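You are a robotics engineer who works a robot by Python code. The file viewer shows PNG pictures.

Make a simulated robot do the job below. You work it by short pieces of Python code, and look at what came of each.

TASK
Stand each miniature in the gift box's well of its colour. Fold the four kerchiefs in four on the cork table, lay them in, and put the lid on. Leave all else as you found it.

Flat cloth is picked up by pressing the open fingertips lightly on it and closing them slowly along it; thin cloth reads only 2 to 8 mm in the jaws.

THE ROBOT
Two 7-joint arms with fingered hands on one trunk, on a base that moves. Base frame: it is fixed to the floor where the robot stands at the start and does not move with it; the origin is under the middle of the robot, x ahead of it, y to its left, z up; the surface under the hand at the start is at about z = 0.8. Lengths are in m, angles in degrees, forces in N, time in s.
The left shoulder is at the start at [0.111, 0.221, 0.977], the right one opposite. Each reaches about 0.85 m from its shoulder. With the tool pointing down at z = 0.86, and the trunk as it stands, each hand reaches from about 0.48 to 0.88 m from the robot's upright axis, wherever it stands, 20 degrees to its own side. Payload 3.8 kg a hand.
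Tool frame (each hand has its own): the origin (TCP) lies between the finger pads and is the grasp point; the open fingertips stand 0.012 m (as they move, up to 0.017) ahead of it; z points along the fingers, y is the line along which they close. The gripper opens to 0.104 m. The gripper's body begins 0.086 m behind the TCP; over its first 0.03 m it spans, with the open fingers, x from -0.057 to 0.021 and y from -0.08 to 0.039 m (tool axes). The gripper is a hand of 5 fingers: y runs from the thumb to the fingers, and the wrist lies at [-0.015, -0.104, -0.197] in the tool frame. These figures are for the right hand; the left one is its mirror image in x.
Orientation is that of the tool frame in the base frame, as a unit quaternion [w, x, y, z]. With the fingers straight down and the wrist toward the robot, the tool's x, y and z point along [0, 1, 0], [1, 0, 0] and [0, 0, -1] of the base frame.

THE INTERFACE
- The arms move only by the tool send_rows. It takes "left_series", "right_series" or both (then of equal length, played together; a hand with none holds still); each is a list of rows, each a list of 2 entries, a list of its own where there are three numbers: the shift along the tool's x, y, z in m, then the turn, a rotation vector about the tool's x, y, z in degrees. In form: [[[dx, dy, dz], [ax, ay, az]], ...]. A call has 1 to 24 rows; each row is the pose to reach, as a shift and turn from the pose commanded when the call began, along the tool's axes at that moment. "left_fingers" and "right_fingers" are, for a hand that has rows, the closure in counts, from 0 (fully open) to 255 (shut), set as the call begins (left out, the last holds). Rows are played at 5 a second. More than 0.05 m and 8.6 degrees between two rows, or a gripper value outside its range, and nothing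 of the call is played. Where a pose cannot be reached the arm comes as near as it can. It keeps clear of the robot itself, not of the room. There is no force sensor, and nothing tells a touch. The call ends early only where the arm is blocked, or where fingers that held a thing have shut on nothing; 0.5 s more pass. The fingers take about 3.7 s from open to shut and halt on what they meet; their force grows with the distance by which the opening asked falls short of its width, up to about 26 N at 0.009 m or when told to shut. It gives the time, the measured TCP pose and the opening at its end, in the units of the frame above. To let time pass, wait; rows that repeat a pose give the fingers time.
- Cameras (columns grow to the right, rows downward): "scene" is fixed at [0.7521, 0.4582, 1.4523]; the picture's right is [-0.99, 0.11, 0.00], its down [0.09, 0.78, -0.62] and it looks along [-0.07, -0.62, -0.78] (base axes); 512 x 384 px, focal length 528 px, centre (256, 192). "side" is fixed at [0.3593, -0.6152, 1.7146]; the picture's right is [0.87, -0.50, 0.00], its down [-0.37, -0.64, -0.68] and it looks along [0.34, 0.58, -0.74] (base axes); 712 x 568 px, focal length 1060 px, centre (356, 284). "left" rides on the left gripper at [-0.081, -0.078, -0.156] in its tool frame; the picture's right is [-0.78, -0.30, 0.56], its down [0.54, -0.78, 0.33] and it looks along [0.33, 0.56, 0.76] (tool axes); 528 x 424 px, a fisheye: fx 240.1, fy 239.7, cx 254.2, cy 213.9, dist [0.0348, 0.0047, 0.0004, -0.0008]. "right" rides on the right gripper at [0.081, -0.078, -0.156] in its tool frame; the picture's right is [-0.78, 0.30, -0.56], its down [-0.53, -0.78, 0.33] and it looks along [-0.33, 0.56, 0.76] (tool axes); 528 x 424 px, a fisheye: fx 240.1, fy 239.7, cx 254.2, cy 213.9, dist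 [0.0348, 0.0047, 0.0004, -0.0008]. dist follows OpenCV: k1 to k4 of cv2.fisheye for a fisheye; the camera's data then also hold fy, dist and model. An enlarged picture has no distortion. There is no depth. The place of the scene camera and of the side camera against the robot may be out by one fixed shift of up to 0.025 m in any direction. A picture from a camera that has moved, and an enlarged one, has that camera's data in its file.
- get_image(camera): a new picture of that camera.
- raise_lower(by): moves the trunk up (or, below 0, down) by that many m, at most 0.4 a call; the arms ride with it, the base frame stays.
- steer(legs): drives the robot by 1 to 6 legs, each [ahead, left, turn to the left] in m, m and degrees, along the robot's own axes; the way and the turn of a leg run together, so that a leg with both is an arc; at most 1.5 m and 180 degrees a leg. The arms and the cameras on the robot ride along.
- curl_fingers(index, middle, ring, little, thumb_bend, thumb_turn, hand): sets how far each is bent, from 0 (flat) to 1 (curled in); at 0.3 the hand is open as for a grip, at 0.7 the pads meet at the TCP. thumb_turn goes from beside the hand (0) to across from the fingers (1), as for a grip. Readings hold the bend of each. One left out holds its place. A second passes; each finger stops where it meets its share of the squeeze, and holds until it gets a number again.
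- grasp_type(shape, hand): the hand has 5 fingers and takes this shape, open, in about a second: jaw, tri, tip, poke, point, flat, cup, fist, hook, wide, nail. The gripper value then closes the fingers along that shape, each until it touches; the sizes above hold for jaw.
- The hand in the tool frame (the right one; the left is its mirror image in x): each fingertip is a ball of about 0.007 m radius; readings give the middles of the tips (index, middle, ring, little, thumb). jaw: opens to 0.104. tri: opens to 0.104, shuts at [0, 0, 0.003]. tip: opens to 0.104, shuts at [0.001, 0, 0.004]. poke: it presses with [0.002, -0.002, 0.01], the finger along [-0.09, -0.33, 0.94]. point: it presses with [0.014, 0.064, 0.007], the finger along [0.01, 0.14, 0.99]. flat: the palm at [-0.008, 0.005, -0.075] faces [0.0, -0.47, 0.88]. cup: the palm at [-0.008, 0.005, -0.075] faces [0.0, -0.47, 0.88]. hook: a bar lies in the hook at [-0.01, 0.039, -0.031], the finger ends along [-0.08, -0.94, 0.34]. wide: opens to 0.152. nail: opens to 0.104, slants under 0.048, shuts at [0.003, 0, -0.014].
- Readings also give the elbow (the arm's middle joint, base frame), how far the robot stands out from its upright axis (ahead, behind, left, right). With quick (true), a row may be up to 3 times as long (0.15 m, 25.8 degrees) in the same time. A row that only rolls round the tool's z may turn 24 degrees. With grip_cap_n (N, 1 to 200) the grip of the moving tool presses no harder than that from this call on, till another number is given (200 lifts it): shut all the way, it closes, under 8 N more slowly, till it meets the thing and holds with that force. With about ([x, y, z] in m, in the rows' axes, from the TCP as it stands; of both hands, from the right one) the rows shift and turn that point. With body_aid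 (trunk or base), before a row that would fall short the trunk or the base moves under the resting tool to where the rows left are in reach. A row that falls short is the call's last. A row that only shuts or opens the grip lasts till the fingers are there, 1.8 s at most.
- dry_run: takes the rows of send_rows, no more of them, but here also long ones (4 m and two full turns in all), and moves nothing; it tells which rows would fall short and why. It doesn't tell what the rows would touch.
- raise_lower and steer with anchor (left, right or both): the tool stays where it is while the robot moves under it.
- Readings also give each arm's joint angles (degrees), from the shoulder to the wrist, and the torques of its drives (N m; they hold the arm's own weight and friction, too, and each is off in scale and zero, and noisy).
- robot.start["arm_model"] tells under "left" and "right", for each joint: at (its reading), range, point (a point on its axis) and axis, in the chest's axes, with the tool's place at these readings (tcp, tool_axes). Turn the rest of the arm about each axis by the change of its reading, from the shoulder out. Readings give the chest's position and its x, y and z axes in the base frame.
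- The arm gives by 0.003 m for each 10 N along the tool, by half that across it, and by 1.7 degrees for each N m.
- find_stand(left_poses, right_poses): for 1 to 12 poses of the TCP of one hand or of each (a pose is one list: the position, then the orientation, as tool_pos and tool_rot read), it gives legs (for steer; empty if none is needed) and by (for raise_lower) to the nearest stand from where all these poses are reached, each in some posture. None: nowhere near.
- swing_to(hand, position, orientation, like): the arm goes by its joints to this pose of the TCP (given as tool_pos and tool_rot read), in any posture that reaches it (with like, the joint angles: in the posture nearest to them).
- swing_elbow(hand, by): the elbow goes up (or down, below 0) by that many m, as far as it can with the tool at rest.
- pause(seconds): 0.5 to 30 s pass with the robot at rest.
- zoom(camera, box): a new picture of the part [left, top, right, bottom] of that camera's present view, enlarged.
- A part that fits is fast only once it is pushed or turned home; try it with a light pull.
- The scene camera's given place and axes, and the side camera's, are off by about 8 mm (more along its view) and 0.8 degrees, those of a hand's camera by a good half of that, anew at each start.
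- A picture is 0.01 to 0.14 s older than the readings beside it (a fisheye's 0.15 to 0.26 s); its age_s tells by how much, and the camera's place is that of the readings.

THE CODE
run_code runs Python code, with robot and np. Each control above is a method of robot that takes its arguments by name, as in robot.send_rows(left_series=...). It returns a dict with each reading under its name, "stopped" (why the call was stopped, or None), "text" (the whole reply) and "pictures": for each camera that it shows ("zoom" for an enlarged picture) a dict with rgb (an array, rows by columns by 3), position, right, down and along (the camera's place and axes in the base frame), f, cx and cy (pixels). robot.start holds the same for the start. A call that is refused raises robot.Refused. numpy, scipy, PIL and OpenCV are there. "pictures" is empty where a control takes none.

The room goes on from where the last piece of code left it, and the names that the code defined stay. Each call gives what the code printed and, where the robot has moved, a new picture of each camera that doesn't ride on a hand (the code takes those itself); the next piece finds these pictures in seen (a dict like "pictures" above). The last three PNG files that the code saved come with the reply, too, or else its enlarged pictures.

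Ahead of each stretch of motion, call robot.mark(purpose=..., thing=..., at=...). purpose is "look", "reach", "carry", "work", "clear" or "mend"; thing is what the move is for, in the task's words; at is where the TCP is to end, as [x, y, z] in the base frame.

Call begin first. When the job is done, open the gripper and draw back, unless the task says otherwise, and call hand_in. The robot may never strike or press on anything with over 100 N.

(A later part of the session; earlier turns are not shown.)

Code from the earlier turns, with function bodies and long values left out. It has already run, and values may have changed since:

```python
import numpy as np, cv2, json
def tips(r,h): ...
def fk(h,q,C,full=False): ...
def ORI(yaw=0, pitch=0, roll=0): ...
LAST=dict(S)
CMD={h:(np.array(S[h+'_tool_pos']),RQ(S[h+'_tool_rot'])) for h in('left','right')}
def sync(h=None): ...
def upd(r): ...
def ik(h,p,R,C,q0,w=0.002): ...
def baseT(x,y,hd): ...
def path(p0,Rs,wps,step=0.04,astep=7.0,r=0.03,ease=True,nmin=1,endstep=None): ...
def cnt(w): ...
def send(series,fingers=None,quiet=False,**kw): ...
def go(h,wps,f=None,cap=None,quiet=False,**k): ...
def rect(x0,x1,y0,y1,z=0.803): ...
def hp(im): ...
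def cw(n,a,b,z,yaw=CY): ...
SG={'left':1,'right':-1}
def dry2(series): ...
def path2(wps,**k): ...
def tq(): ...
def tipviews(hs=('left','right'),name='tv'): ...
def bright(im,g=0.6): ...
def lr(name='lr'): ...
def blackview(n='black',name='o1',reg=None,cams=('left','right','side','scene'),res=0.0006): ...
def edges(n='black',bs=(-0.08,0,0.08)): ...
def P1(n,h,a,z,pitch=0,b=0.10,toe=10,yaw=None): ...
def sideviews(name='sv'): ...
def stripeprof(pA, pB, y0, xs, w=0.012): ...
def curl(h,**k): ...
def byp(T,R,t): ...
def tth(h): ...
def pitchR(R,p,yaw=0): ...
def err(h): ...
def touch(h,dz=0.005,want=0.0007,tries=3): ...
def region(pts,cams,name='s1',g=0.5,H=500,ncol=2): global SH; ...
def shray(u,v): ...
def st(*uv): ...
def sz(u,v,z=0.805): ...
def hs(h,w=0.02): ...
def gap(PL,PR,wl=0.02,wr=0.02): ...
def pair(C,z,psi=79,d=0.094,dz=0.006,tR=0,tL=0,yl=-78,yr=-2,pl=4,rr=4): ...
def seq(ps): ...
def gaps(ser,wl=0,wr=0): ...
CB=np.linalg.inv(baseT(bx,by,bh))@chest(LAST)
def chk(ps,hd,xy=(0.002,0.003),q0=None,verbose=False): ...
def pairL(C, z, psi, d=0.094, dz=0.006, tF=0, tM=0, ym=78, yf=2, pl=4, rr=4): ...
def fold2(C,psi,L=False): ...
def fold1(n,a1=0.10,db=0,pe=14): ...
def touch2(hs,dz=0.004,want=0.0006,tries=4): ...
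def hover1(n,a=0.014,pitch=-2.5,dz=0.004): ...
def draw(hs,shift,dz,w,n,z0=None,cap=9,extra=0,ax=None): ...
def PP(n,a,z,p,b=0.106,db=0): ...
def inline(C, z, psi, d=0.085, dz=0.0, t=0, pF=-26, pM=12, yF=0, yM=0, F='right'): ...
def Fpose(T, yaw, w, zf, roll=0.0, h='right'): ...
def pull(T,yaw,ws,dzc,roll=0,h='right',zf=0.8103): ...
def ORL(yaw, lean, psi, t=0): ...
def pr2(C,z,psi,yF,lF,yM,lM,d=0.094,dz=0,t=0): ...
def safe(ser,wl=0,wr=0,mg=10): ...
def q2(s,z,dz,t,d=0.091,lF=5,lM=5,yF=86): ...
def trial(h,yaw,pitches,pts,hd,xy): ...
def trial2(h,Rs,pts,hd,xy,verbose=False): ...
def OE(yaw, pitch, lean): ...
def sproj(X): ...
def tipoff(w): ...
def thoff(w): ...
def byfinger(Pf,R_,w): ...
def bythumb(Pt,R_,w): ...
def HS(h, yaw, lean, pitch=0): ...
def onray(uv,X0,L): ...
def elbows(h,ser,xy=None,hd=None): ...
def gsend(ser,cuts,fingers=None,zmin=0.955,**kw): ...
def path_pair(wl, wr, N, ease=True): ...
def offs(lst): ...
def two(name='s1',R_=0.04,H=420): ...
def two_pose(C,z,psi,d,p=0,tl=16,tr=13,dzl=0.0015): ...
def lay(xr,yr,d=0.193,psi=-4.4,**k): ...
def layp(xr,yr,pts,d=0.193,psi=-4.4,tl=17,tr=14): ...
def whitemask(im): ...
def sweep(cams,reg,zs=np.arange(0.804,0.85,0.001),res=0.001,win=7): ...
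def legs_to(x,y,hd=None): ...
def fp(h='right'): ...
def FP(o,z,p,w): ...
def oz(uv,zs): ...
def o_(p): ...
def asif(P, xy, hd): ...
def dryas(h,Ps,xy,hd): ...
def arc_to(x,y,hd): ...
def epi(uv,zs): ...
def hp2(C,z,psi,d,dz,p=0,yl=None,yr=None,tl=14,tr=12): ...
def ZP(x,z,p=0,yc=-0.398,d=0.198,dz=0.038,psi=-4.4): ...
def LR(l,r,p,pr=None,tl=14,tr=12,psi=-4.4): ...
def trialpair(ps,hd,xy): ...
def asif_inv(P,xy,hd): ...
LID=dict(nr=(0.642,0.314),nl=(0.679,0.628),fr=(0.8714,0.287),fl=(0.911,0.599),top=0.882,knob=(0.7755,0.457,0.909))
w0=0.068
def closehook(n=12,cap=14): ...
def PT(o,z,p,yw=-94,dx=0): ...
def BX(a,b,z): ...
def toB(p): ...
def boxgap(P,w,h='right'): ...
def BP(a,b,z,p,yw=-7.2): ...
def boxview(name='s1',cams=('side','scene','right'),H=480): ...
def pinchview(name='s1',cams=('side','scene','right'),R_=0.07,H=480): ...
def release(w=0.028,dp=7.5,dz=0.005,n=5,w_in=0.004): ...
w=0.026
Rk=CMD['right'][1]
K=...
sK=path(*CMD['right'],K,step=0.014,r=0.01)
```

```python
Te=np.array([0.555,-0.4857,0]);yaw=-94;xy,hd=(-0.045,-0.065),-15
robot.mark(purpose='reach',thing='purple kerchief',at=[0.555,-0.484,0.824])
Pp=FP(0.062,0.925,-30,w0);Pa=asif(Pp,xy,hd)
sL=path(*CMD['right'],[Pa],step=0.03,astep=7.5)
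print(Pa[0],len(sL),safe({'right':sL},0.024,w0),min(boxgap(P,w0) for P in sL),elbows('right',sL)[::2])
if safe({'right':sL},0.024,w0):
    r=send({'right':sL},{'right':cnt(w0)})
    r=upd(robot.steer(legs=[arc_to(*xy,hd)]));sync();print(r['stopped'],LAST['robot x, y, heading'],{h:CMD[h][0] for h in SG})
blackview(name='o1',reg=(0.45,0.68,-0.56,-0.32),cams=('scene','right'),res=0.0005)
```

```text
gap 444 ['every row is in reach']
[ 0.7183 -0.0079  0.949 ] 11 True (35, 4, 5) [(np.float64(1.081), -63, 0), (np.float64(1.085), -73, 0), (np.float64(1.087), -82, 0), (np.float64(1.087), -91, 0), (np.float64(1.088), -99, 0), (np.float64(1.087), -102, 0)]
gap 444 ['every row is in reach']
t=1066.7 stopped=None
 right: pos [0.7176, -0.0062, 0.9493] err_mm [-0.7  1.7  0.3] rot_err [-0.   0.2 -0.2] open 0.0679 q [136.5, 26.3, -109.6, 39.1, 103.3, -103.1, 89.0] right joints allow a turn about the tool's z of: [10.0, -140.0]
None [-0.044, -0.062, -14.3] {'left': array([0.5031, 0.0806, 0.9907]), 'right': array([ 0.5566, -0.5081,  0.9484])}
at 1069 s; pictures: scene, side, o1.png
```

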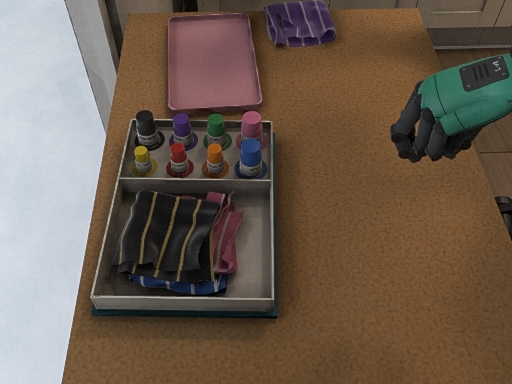

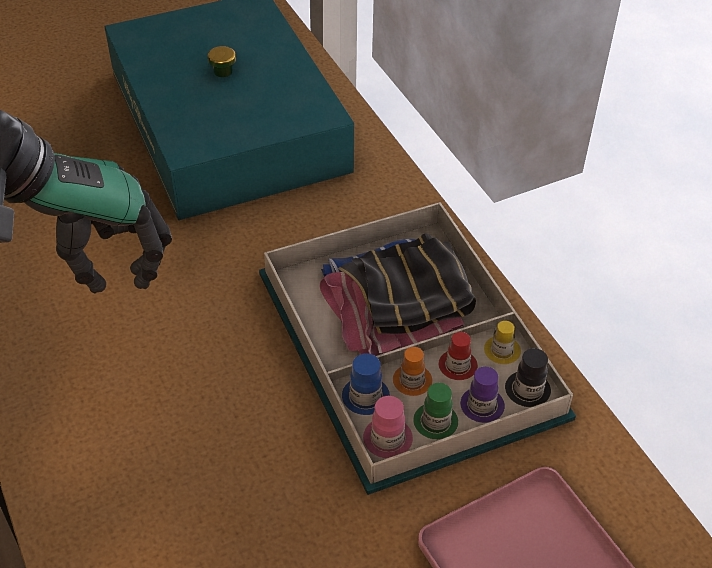

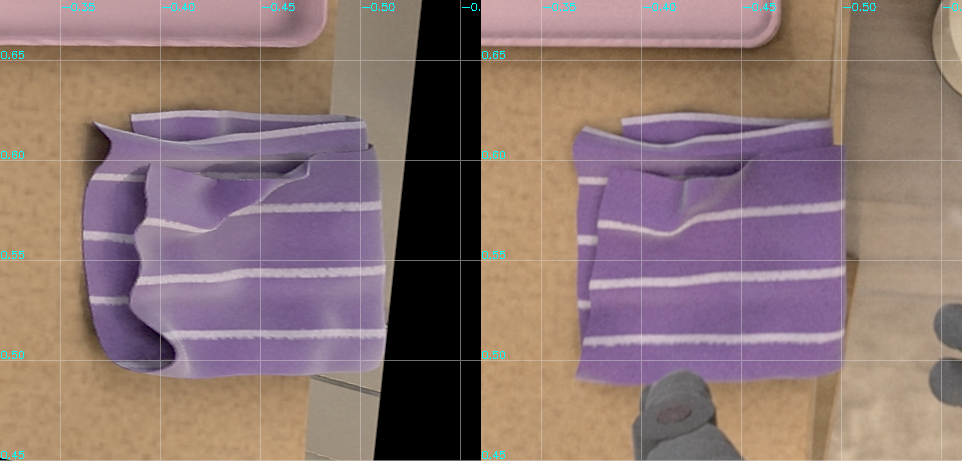

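```python
Te=np.array([0.553,-0.4865,0]);yaw=-93
UH=[FP(0.058,0.81,-38,w0),FP(0.042,0.770,-44,w0),FP(0.0108,0.770,-44,w0),FP(0.0092,0.803,-40,w0),FP(0.0075,0.8105,-37,w0)]
s5={'right':path(*CMD['right'],UH[:3],step=0.025,r=0.014)+path(*UH[2],UH[3:],step=0.011,r=0.005)}
print(len(s5['right']),safe(s5,0.024,w0),elbows('right',s5['right'])[::2])
if safe(s5,0.024,w0): r=send(s5)
print(tips(LAST,'right').round(4))
region([[0.48,-0.52,0.8],[0.63,-0.52,0.8],[0.48,-0.40,0.80],[0.63,-0.40,0.80],[0.63,-0.51,0.85]],('right','scene'),'s1',0.7,H=520)
```

```text
gap 465 ['every row is in reach']
14 True [(np.float64(1.082), -101, 0), (np.float64(1.063), -97, 0), (np.float64(1.042), -92, 0), (np.float64(1.02), -88, 0), (np.float64(1.022), -87, 0), (np.float64(1.032), -88, 0), (np.float64(1.043), -90, 0)]
gap 465 ['every row is in reach']
t=1073.0 stopped=None
 right: pos [0.5545, -0.4634, 0.8382] err_mm [ 0.4  0.3 -0.2] rot_err [-0.1  0.  -0.3] open 0.0679 q [128.0, 35.9, -107.6, 59.4, 105.5, -90.9, 100.3] right joints allow a turn about the tool's z of: [30.0, -150.0]
[[ 0.5599 -0.4947  0.8101]
 [ 0.543  -0.4932  0.8114]
 [ 0.5278 -0.4904  0.8878]
 [ 0.5158 -0.4925  0.8926]
 [ 0.5561 -0.4285  0.8613]]
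at 1073 s; pictures: scene, side, s1.png
```

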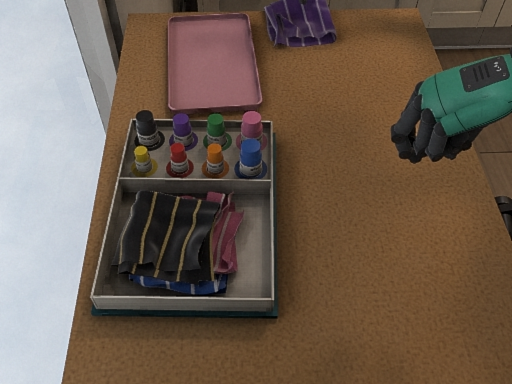

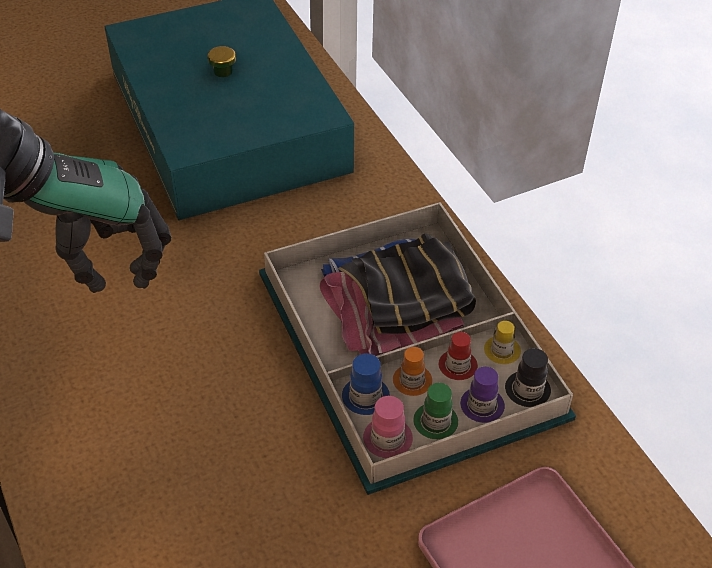

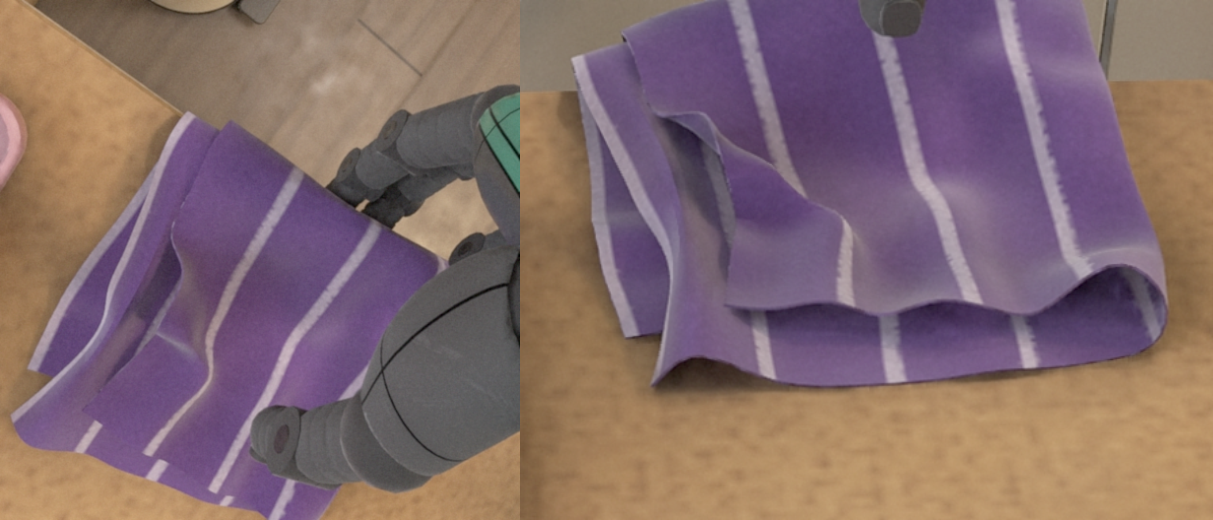

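```python
n=12;s=[]
for k in range(1,n+1):
    t=min(1,k/11);w=w0+(0.006-w0)*t
    s.append(FP(0.0075-0.005*t,0.8105+0.0035*t,-37+23*t,w))
print((s[-1][0]+s[-1][1].apply(thoff(0.006))).round(4))
r=send({'right':s},{'right':255},grip_cap_n=16)
print(tips(LAST,'right').round(4))
region([[0.48,-0.52,0.8],[0.63,-0.52,0.8],[0.48,-0.40,0.80],[0.63,-0.40,0.80],[0.63,-0.51,0.85]],('right','scene'),'s2',0.7,H=460)
robot.mark(purpose='carry',thing='purple kerchief',at=BX(0.125,0.09,0.86).round(3).tolist())
p=CMD['right'][0]
r=go('right',[(p+[0,0.004,0.02],ORI(-93,-11)),(p+[0.002,0.02,0.065],ORI(-93,-6))],step=0.015)
region([[0.48,-0.51,0.8],[0.63,-0.51,0.8],[0.48,-0.35,0.80],[0.63,-0.35,0.80],[0.63,-0.49,0.91],[0.49,-0.49,0.91]],('right','left','scene'),'s1',0.7,H=480)
```

```text
[ 0.5539 -0.469   0.8205]
t=1075.9 stopped=None
 right: pos [0.5531, -0.4804, 0.8205] err_mm [-0.2 -0.1  0.2] rot_err [-0.2  0.  -0. ] open 0.0 q [131.6, 31.3, -116.0, 67.5, 90.3, -91.8, 110.4] right joints allow a turn about the tool's z of: [40.0, -170.0]
[[ 0.5628 -0.4831  0.8153]
 [ 0.5435 -0.4816  0.815 ]
 [ 0.5279 -0.4856  0.8779]
 [ 0.5171 -0.486   0.8833]
 [ 0.5527 -0.4678  0.8195]]
t=1078.5 stopped=None
 right: pos [0.5548, -0.4598, 0.8859] err_mm [-0.5  0.5  0.6] rot_err [-0.   0.1 -0.2] open 0.0 q [138.4, 25.0, -117.2, 66.2, 89.7, -99.8, 111.4] right joints allow a turn about the tool's z of: [30.0, -170.0]
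at 1078 s; pictures: scene, side, s2.png, s1.png
```

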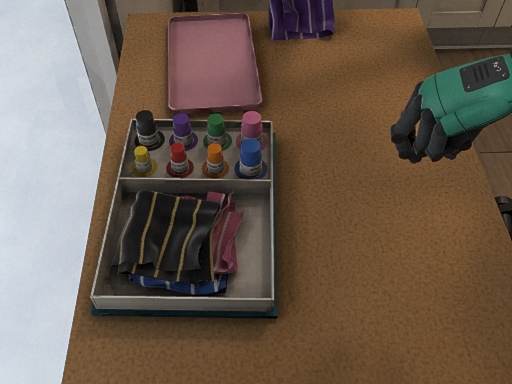

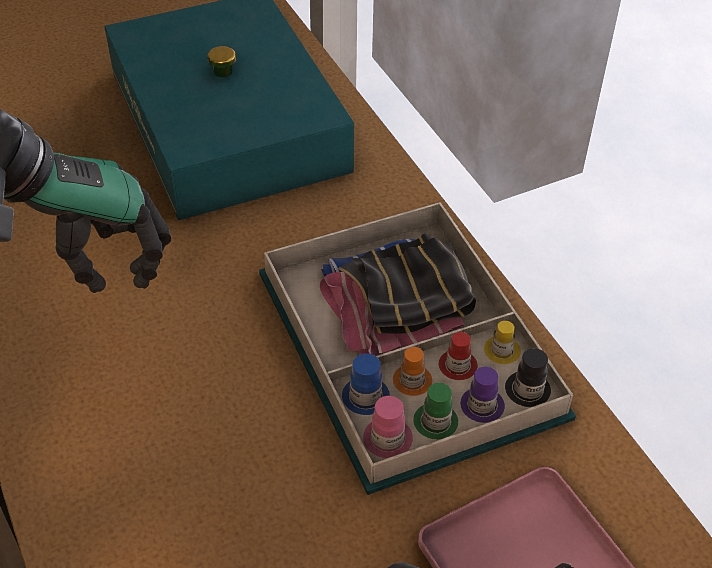

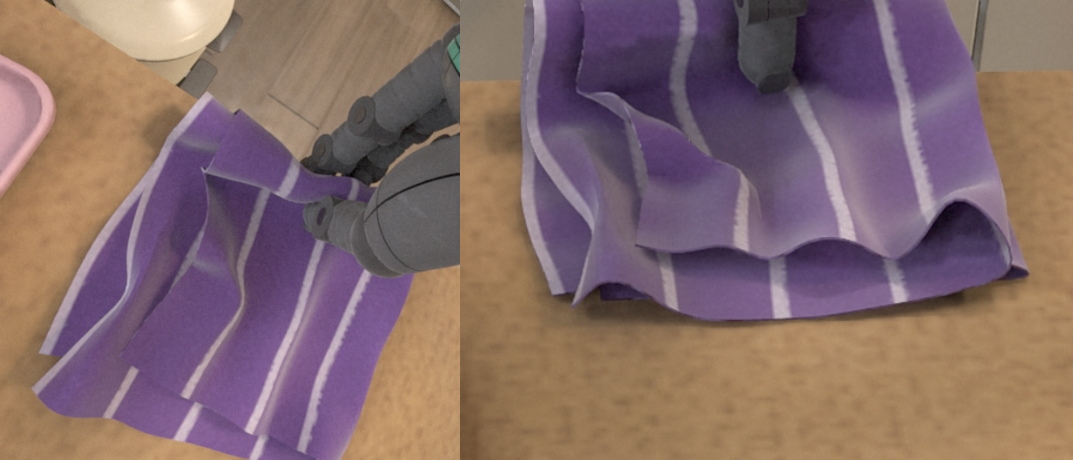

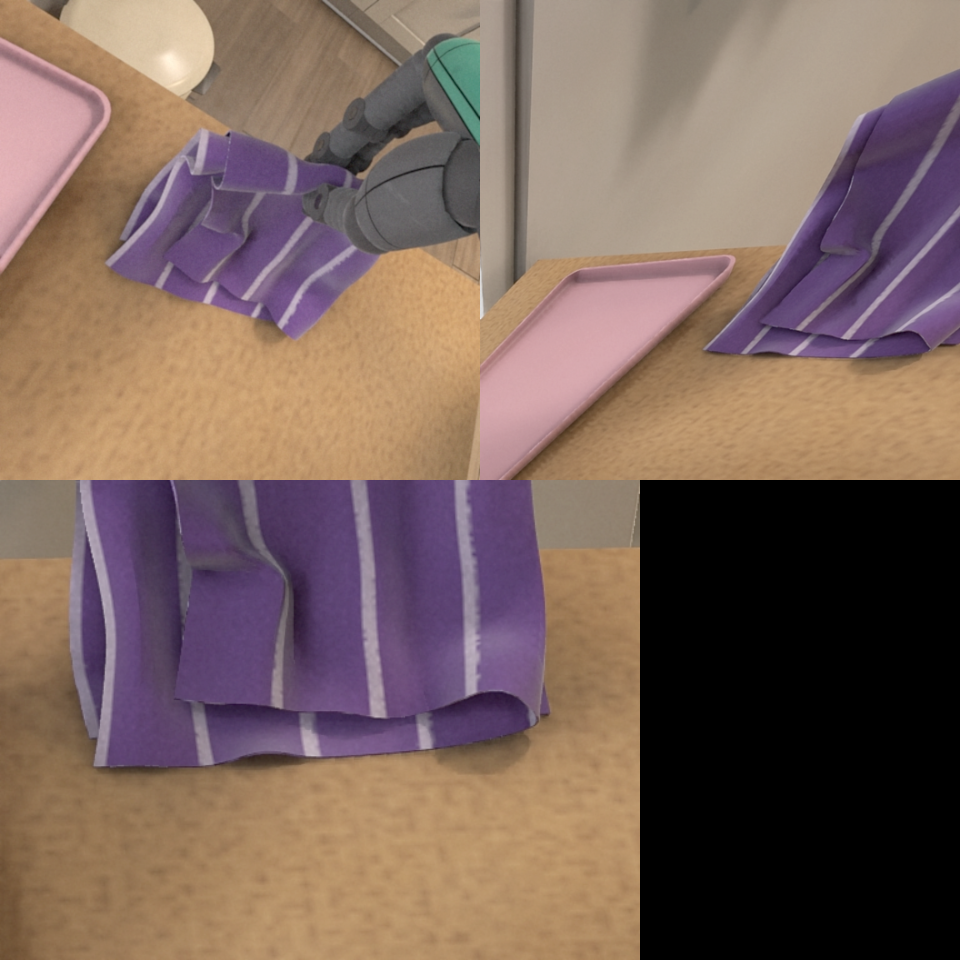

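```python
b3=0.092;xy,hd=(-0.02,0.012),16
Pa=asif(BP(-0.05,b3,1.005,-10),xy,hd);p=CMD['right'][0]
sM=path(*CMD['right'],[(p+[0.002,0.035,0.06],ORI(-91,-4)),Pa],step=0.022,astep=6.5)
print(Pa[0],len(sM),safe({'right':sM},0.024,0),elbows('right',sM)[::3])
print(dryas('right',[BP(0.09,b3,0.88,-10),BP(0.128,b3,0.856,-2),BP(0.142,b3,0.86,6)],xy,hd))
r=send({'right':sM})
r=upd(robot.steer(legs=[arc_to(*xy,hd)]));sync();print(r['stopped'],LAST['robot x, y, heading'],{h:CMD[h][0] for h in SG})
r=go('right',[BP(-0.045,b3,0.93,-16)],step=0.022)
c=CMD['right'][0]
region([[c[0]+a,c[1]+b,z] for a in(-0.08,0.12) for b in(-0.10,0.09) for z in(0.804,c[2]+0.02)],('side','scene','right','left'),'s1',0.6,H=520)
```

```text
gap 231 ['every row is in reach']
[ 0.5575 -0.3204  1.005 ] 13 True [(np.float64(1.097), -100, 0), (np.float64(1.118), -104, 0), (np.float64(1.129), -99, 0), (np.float64(1.134), -94, 0), (np.float64(1.135), -91, 0)]
['every row is in reach']
t=1081.5 stopped=None
 right: pos [0.5569, -0.32, 1.0054] err_mm [-0.6  0.4  0.4] rot_err [0.1 0.1 0.1] open 0.0 q [145.5, 22.4, -102.1, 70.6, 94.3, -92.6, 67.6] right joints allow a turn about the tool's z of: [50.0, -110.0]
None [-0.0172, 0.0134, 15.7] {'left': array([0.3785, 0.4113, 0.9904]), 'right': array([0.6273, 0.0915, 1.0053])}
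t=1086.2 stopped=None
 right: pos [0.6345, 0.0903, 0.9302] err_mm [-0.3 -0.1  0.2] rot_err [-0.1  0.1 -0.1] open 0.0 q [138.4, 24.0, -103.8, 72.2, 94.9, -88.4, 68.8] right joints allow a turn about the tool's z of: [50.0, -110.0]
at 1087 s; pictures: scene, side, s1.png
```

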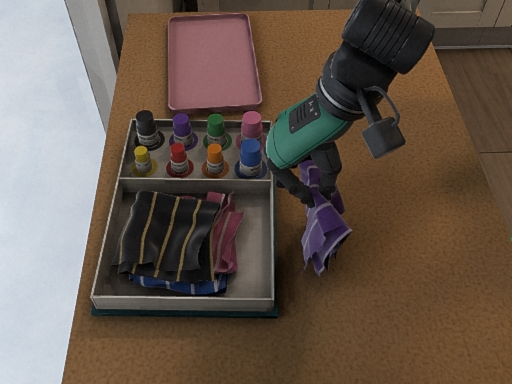

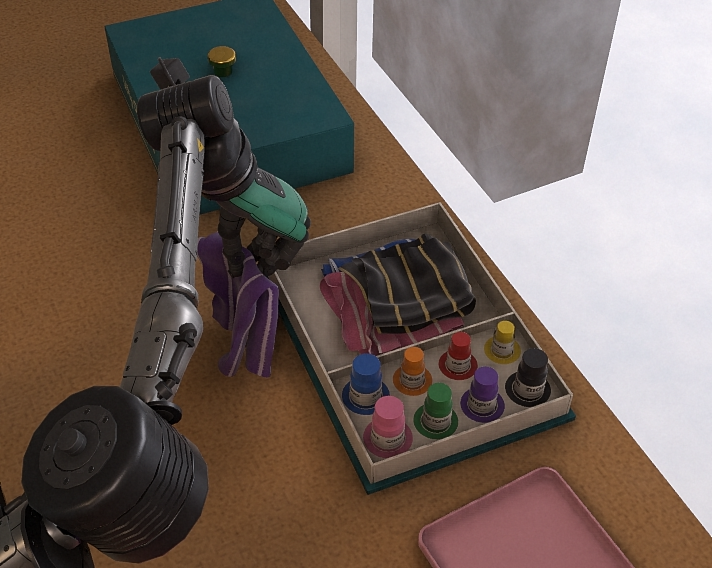

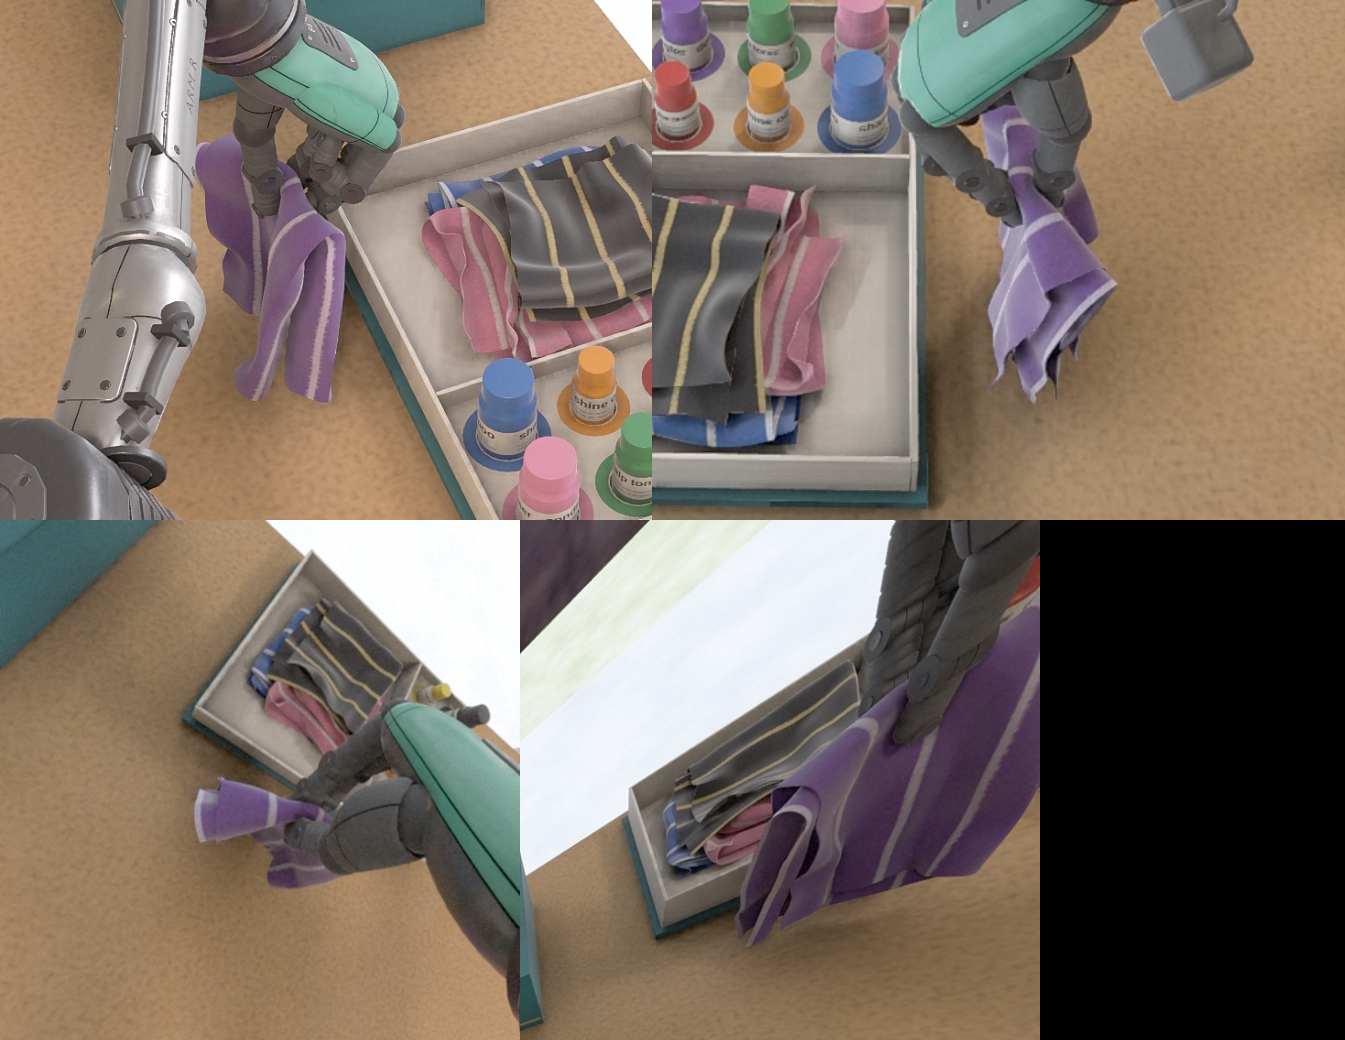

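```python
b3=0.093
E=BP(0.112,b3,0.864,-8)
sH=path(*CMD['right'],[BP(0.0,b3,0.913,-20),BP(0.045,b3,0.893,-22),BP(0.085,b3,0.876,-14),E],step=0.018)
print(len(sH),safe({'right':sH},0.024,0),min(boxgap(P,0.007) for P in sH))
if safe({'right':sH},0.024,0): ok=gsend({'right':sH},[])
boxview(cams=('side','scene','right','left'))
```

```text
gap 269 ['every row is in reach']
11 True (51, 0, 0)
gap 269 ['every row is in reach']
11 None {'right': (1.029, [87.9, -73.7, 39.5])}
at 1089 s; pictures: scene, side, s1.png
```

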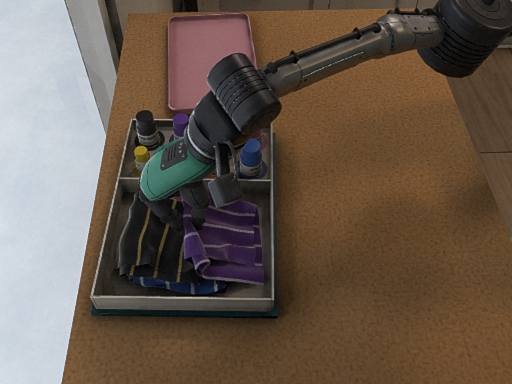

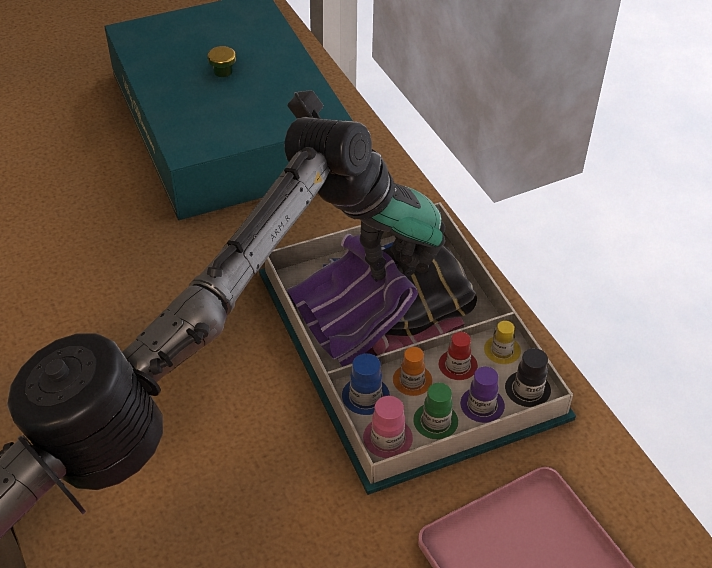

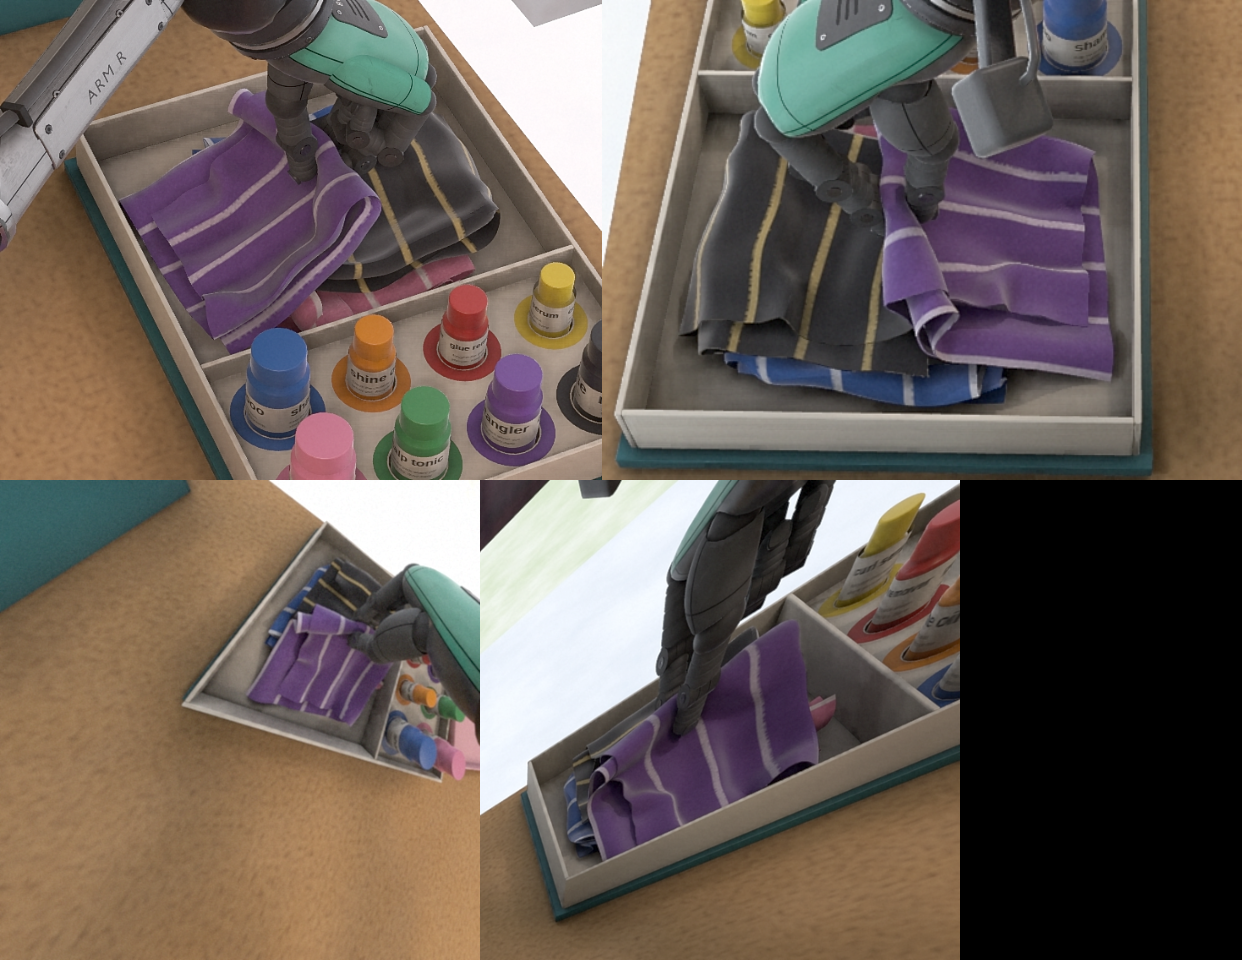

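```python
r=go('right',[BP(0.117,b3,0.856,-8)],step=0.006,quiet=True)
rel=release(0.036,10,0.003,n=7)
robot.mark(purpose='clear',thing='purple kerchief',at=rel[-1][0].round(3).tolist())
r=send({'right':rel},{'right':cnt(0.036)})
boxview(cams=('side','scene','right','left'))
```

```text
(49, 1, 1) every row is in reach
rig
t=1092.2 stopped=None
 right: pos [0.8107, 0.067, 0.8623] err_mm [-0.2 -0.1  1. ] rot_err [-0.  -0.1  0.1] open 0.0359 q [125.9, 10.9, -112.9, 37.7, 84.1, -64.4, 53.8] right joints allow a turn about the tool's z of: [10.0, -50.0]
at 1092 s; pictures: scene, side, s1.png
```

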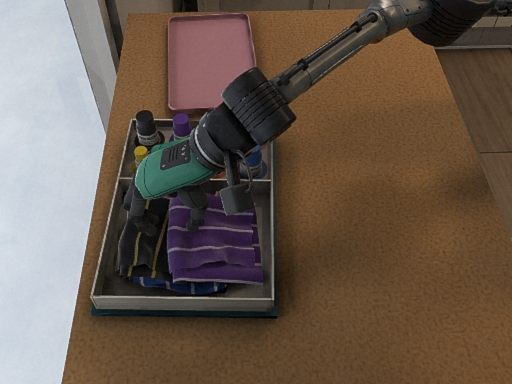

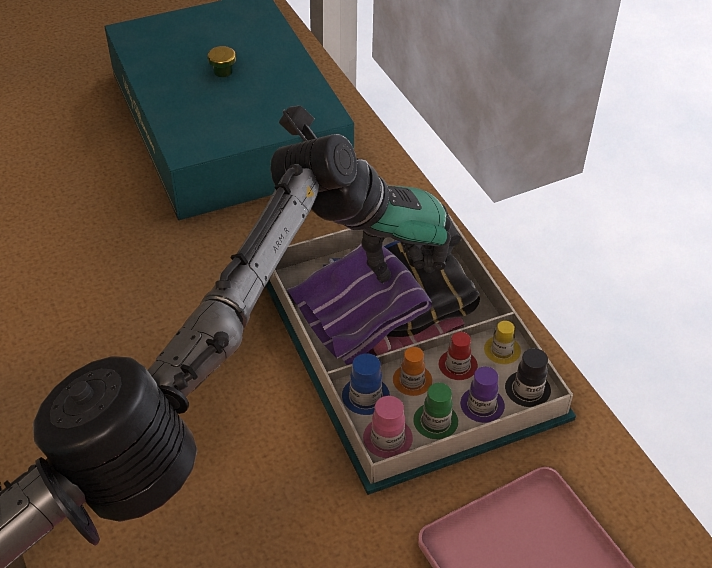

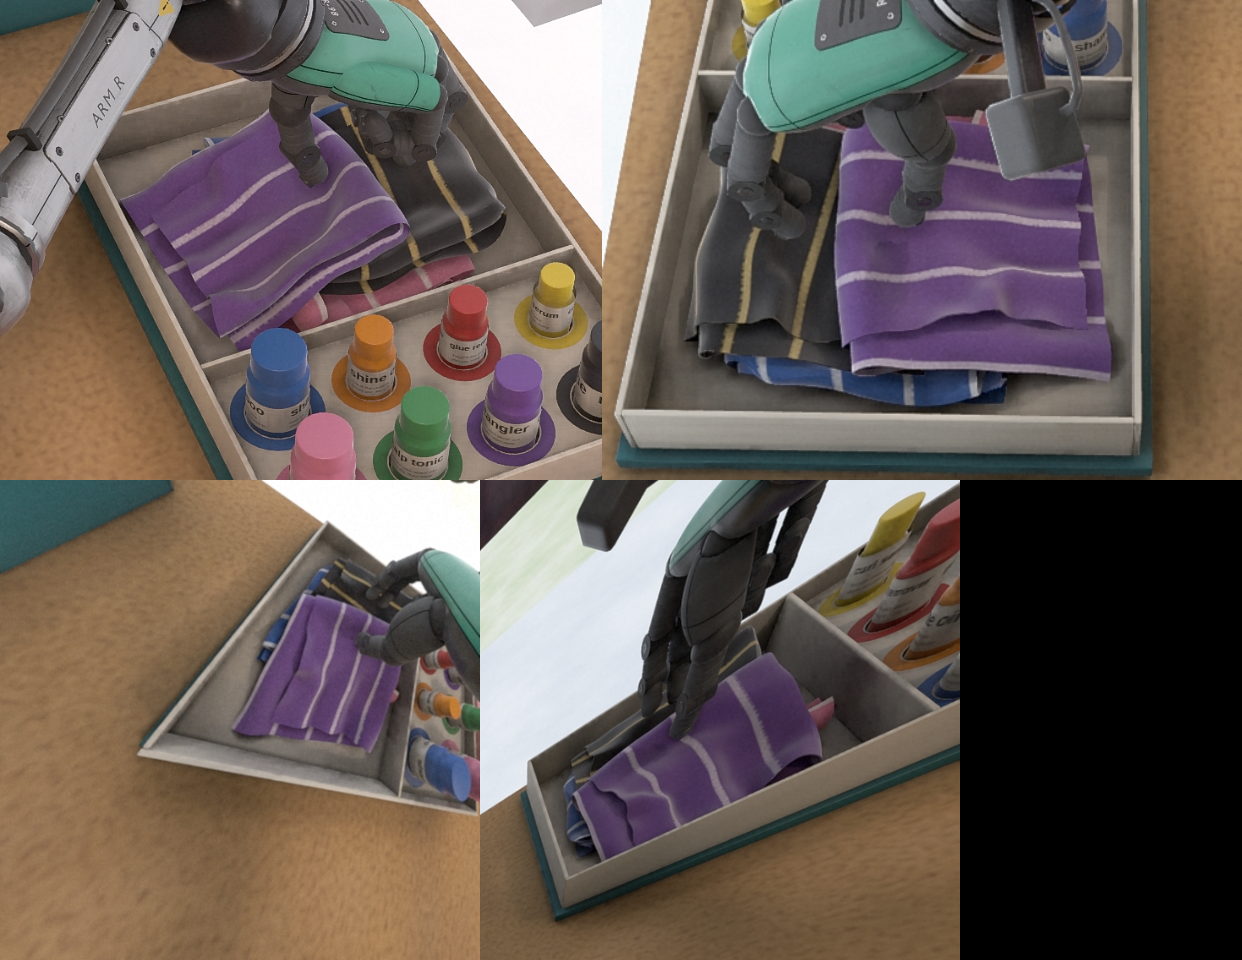

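```python
print(LID)
region([[0.7755+a,0.457+b,z] for a in(-0.03,0.03) for b in(-0.03,0.03) for z in(0.875,0.92)],('side','left'),'s1',0.7,H=560)
KC=np.array([0.7755,0.457,0.895]);BC=BX(0.1115,0.1535,0.90)
print(BC)
for hd_,xy_ in ((-5,(-0.008,0.005)),(-10,(-0.008,0.005)),(-15,(-0.01,0.0))):
  for yw in (0,12,25):
    ps=[(KC+[-0.04,0,0.08],ORI(yw,2)),(KC,ORI(yw,0)),(KC+[0,0,0.10],ORI(yw,0)),(BC+[0,0,0.10],ORI(yw,0)),(BC,ORI(yw,0))]
    q=np.array(LAST['left_joint angles'],float);C=baseT(xy_[0],xy_[1],hd_)@CB;o=[]
    P0=asif_inv(CMD['left'],xy_,hd_)
    for A,B in zip([P0]+ps[:-1],ps):
        for P in path(*A,[B]): q,e,a=ik('left',P[0],P[1],C,q)
        o.append((round(e*1000),int(q[3]),int(q[5]),float(round(fk('left',q,C,True)[1][3][2],2))))
    print(hd_,yw,o)
```

```text
{'nr': (0.642, 0.314), 'nl': (0.679, 0.628), 'fr': (0.8714, 0.287), 'fl': (0.911, 0.599), 'top': 0.882, 'knob': (0.7755, 0.457, 0.909)}
[0.7824 0.0097 0.9   ]
-5 0 [(0, 43, -71, 1.06), (0, 20, -65, 1.03), (15, 10, -72, 1.08), (5, 10, -74, 1.08), (0, 40, -65, 1.06)]
-5 12 [(0, 49, -71, 1.06), (0, 33, -63, 1.03), (9, 10, -71, 1.08), (9, 10, -77, 1.08), (0, 34, -71, 1.05)]
-5 25 [(0, 52, -73, 1.06), (0, 37, -65, 1.03), (6, 10, -72, 1.08), (16, 10, -81, 1.08), (0, 17, -77, 1.04)]
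-10 0 [(0, 48, -72, 1.05), (0, 34, -64, 1.03), (8, 10, -74, 1.08), (0, 33, -75, 1.09), (0, 52, -67, 1.06)]
-10 12 [(0, 54, -73, 1.05), (0, 42, -64, 1.03), (2, 10, -73, 1.08), (0, 26, -80, 1.09), (0, 49, -73, 1.06)]
-10 25 [(0, 57, -76, 1.05), (0, 45, -66, 1.03), (0, 19, -74, 1.08), (4, 10, -84, 1.08), (0, 41, -80, 1.06)]
-15 0 [(0, 50, -74, 1.04), (0, 38, -65, 1.03), (6, 10, -75, 1.08), (0, 46, -76, 1.1), (0, 61, -68, 1.06)]
-15 12 [(0, 56, -75, 1.04), (0, 45, -65, 1.03), (0, 18, -74, 1.08), (0, 43, -82, 1.1), (0, 58, -75, 1.06)]
-15 25 [(0, 59, -78, 1.04), (0, 49, -67, 1.03), (0, 28, -75, 1.07), (0, 34, -88, 1.09), (0, 53, -82, 1.06)]
at 1092 s; pictures: s1.png
```

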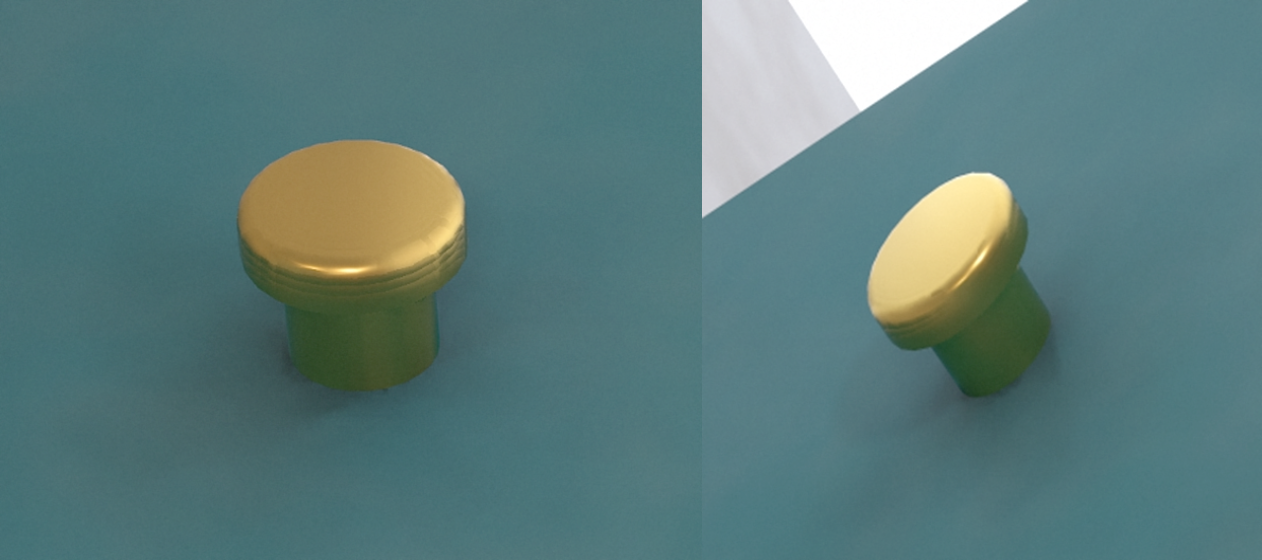

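```python
xy,hd=(-0.01,0.003),-13
robot.mark(purpose='clear',thing='purple kerchief',at=[0.43,-0.33,0.98])
Pr=asif((np.array([0.43,-0.34,0.98]),ORI(15,12)),xy,hd);p=CMD['right'][0]
sN=path(*CMD['right'],[(p+[-0.01,0,0.06],CMD['right'][1]),Pr],step=0.04)
print(Pr[0],len(sN),safe({'right':sN},0.024,0.036),elbows('right',sN)[::2])
if safe({'right':sN},0.024,0.036):
    r=send({'right':sN})
    robot.mark(purpose='reach',thing='lid',at=[0.7755,0.457,0.895])
    r=upd(robot.steer(legs=[arc_to(*xy,hd)]));sync();print(r['stopped'],LAST['robot x, y, heading'],{h:CMD[h][0] for h in SG})
    sO=path(*CMD['left'],[(np.array([0.70,0.39,0.985]),ORI(0,2)),(KC+[-0.004,-0.002,0.045],ORI(12,1))],step=0.04)
    print(len(sO),safe({'left':sO},0.065,0.036),elbows('left',sO)[::2])
    if not r['stopped'] and safe({'left':sO},0.065,0.036): r=send({'left':sO},{'left':cnt(0.062)})
print(tips(LAST,'left').round(4))
region([[0.7755+a,0.457+b,z] for a in(-0.06,0.06) for b in(-0.05,0.05) for z in(0.875,0.96)],('side','left'),'s1',0.7,H=560)
boxview('s2',('side','scene'),H=520)
```

```text
gap 290 ['every row is in reach']
[ 0.5334 -0.0763  0.98  ] 11 True [(np.float64(1.053), -66, 0), (np.float64(1.09), -67, 0), (np.float64(1.097), -64, 0), (np.float64(1.078), -62, 0), (np.float64(1.041), -63, 0), (np.float64(1.017), -65, 0)]
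gap 290 ['every row is in reach']
t=1095.2 stopped=None
 right: pos [0.5328, -0.0765, 0.9806] err_mm [-0.6 -0.2  0.6] rot_err [ 0.   0.  -0.2] open 0.0359 q [151.7, 83.6, -99.1, 124.9, 98.0, -65.8, 18.3] right joints allow a turn about the tool's z of: [160.0, -180.0]
None [-0.0141, 0.0008, -13.0] {'left': array([0.5297, 0.1582, 0.9905]), 'right': array([ 0.4311, -0.3427,  0.9797])}
gap 369 ['every row is in reach']
12 True [(np.float64(1.036), -90, 0), (np.float64(1.025), -87, 0), (np.float64(1.023), -84, 0), (np.float64(1.028), -80, 0), (np.float64(1.038), -74, 0), (np.float64(1.044), -69, 0)]
gap 369 ['every row is in reach']
t=1099.8 stopped=None
 left: pos [0.7707, 0.456, 0.9399] err_mm [-0.8  1.  -0.1] rot_err [ 0.1 -0.1  0. ] open 0.0612 q [134.3, 59.9, -98.9, 42.4, 85.1, -68.5, 6.4] left joints allow a turn about the tool's z of: [20.0, -60.0]
[[0.8096 0.4546 0.9365]
 [0.8059 0.4726 0.9367]
 [0.7579 0.4784 0.9947]
 [0.7538 0.4899 1.0022]
 [0.733  0.448  0.9354]]
at 1100 s; pictures: scene, side, s1.png, s2.png
```

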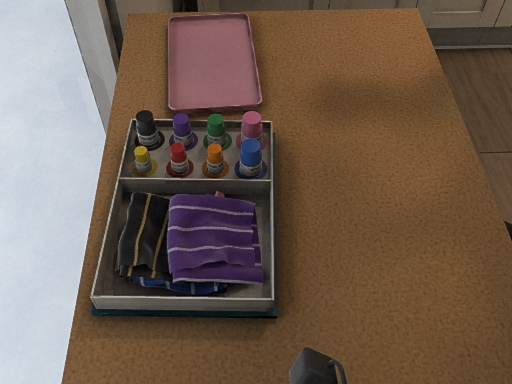

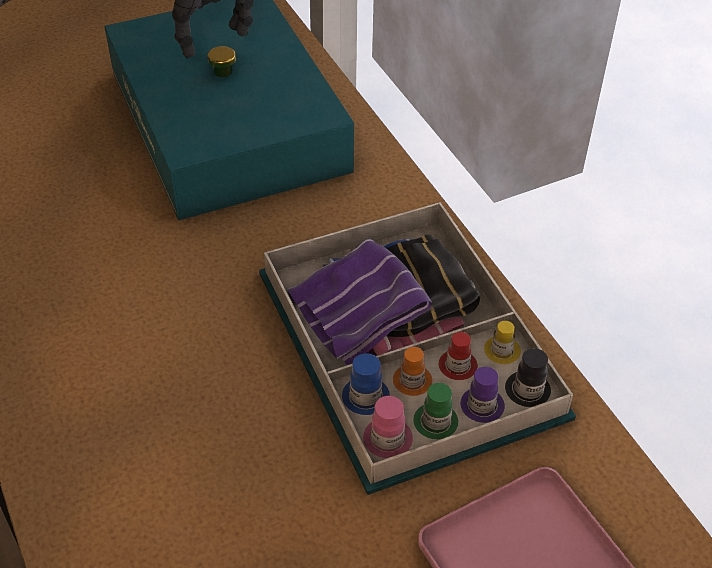

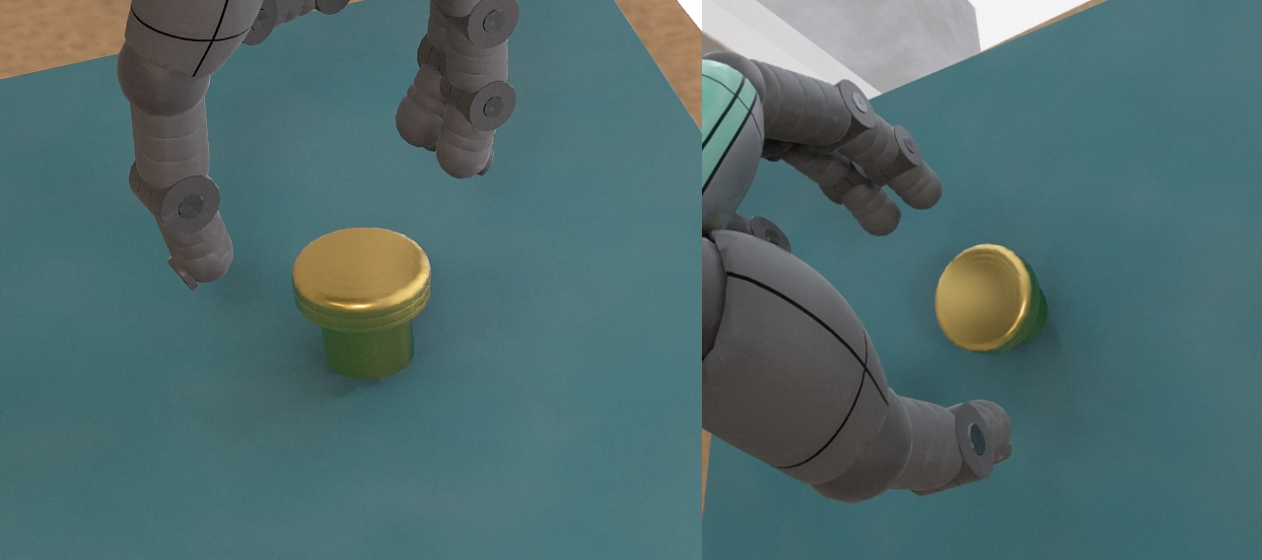

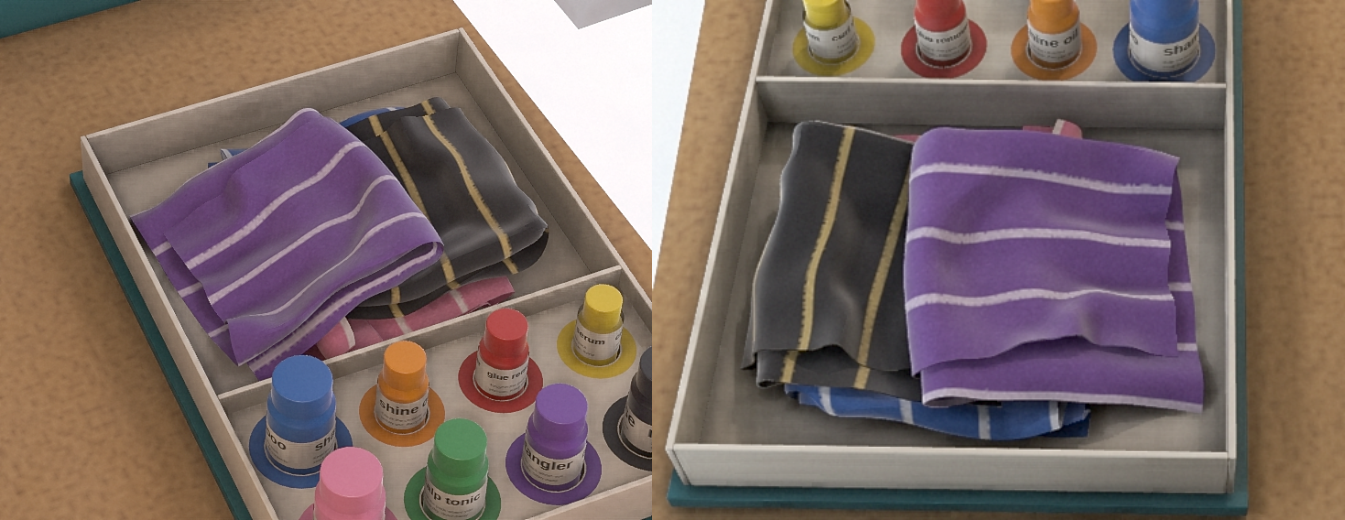

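```python
X,e=st((410,128),(912,140));print('purple top',toB(X).round(3),e)
X,e=st((440,243),(915,135));print('purple M',toB(X).round(3),e)
region([[0.7755+a,0.457+b,z] for a in(-0.06,0.06) for b in(-0.05,0.05) for z in(0.875,0.96)],('side','left'),'s1',0.7,H=560)
for n_,uv in (('knob top',((361,270),(984,297))),('index',((463,150),(921,188))),('middle',((421,120),(878,213))),('thumb',((207,254),(985,428)))):
    X,e=st(*uv);print(n_,X,e)
print(sz(984,297,0.908),sz(361,270,0.908))
for t in tips(LAST,'left')[[0,1,4]]: print(sproj(t))
```

```text
purple top [0.135 0.11  0.901] [np.float64(2.4), np.float64(2.4)]
purple M [0.14  0.147 0.854] [np.float64(1.1), np.float64(1.1)]
knob top [0.7741 0.4503 0.9166] [np.float64(1.2), np.float64(1.2)]
index [0.8053 0.452  0.9417] [np.float64(0.8), np.float64(0.8)]
middle [0.8015 0.4678 0.9434] [np.float64(1.5), np.float64(1.5)]
thumb [0.7324 0.4469 0.9371] [np.float64(1.6), np.float64(1.6)]
[0.7787 0.4546 0.908 ] [0.7773 0.4616 0.908 ]
[('side', [478, 155]), ('left', [923, 187])]
[('side', [434, 124]), ('left', [880, 217])]
[('side', [215, 257]), ('left', [983, 433])]
at 1100 s; pictures: s1.png
```

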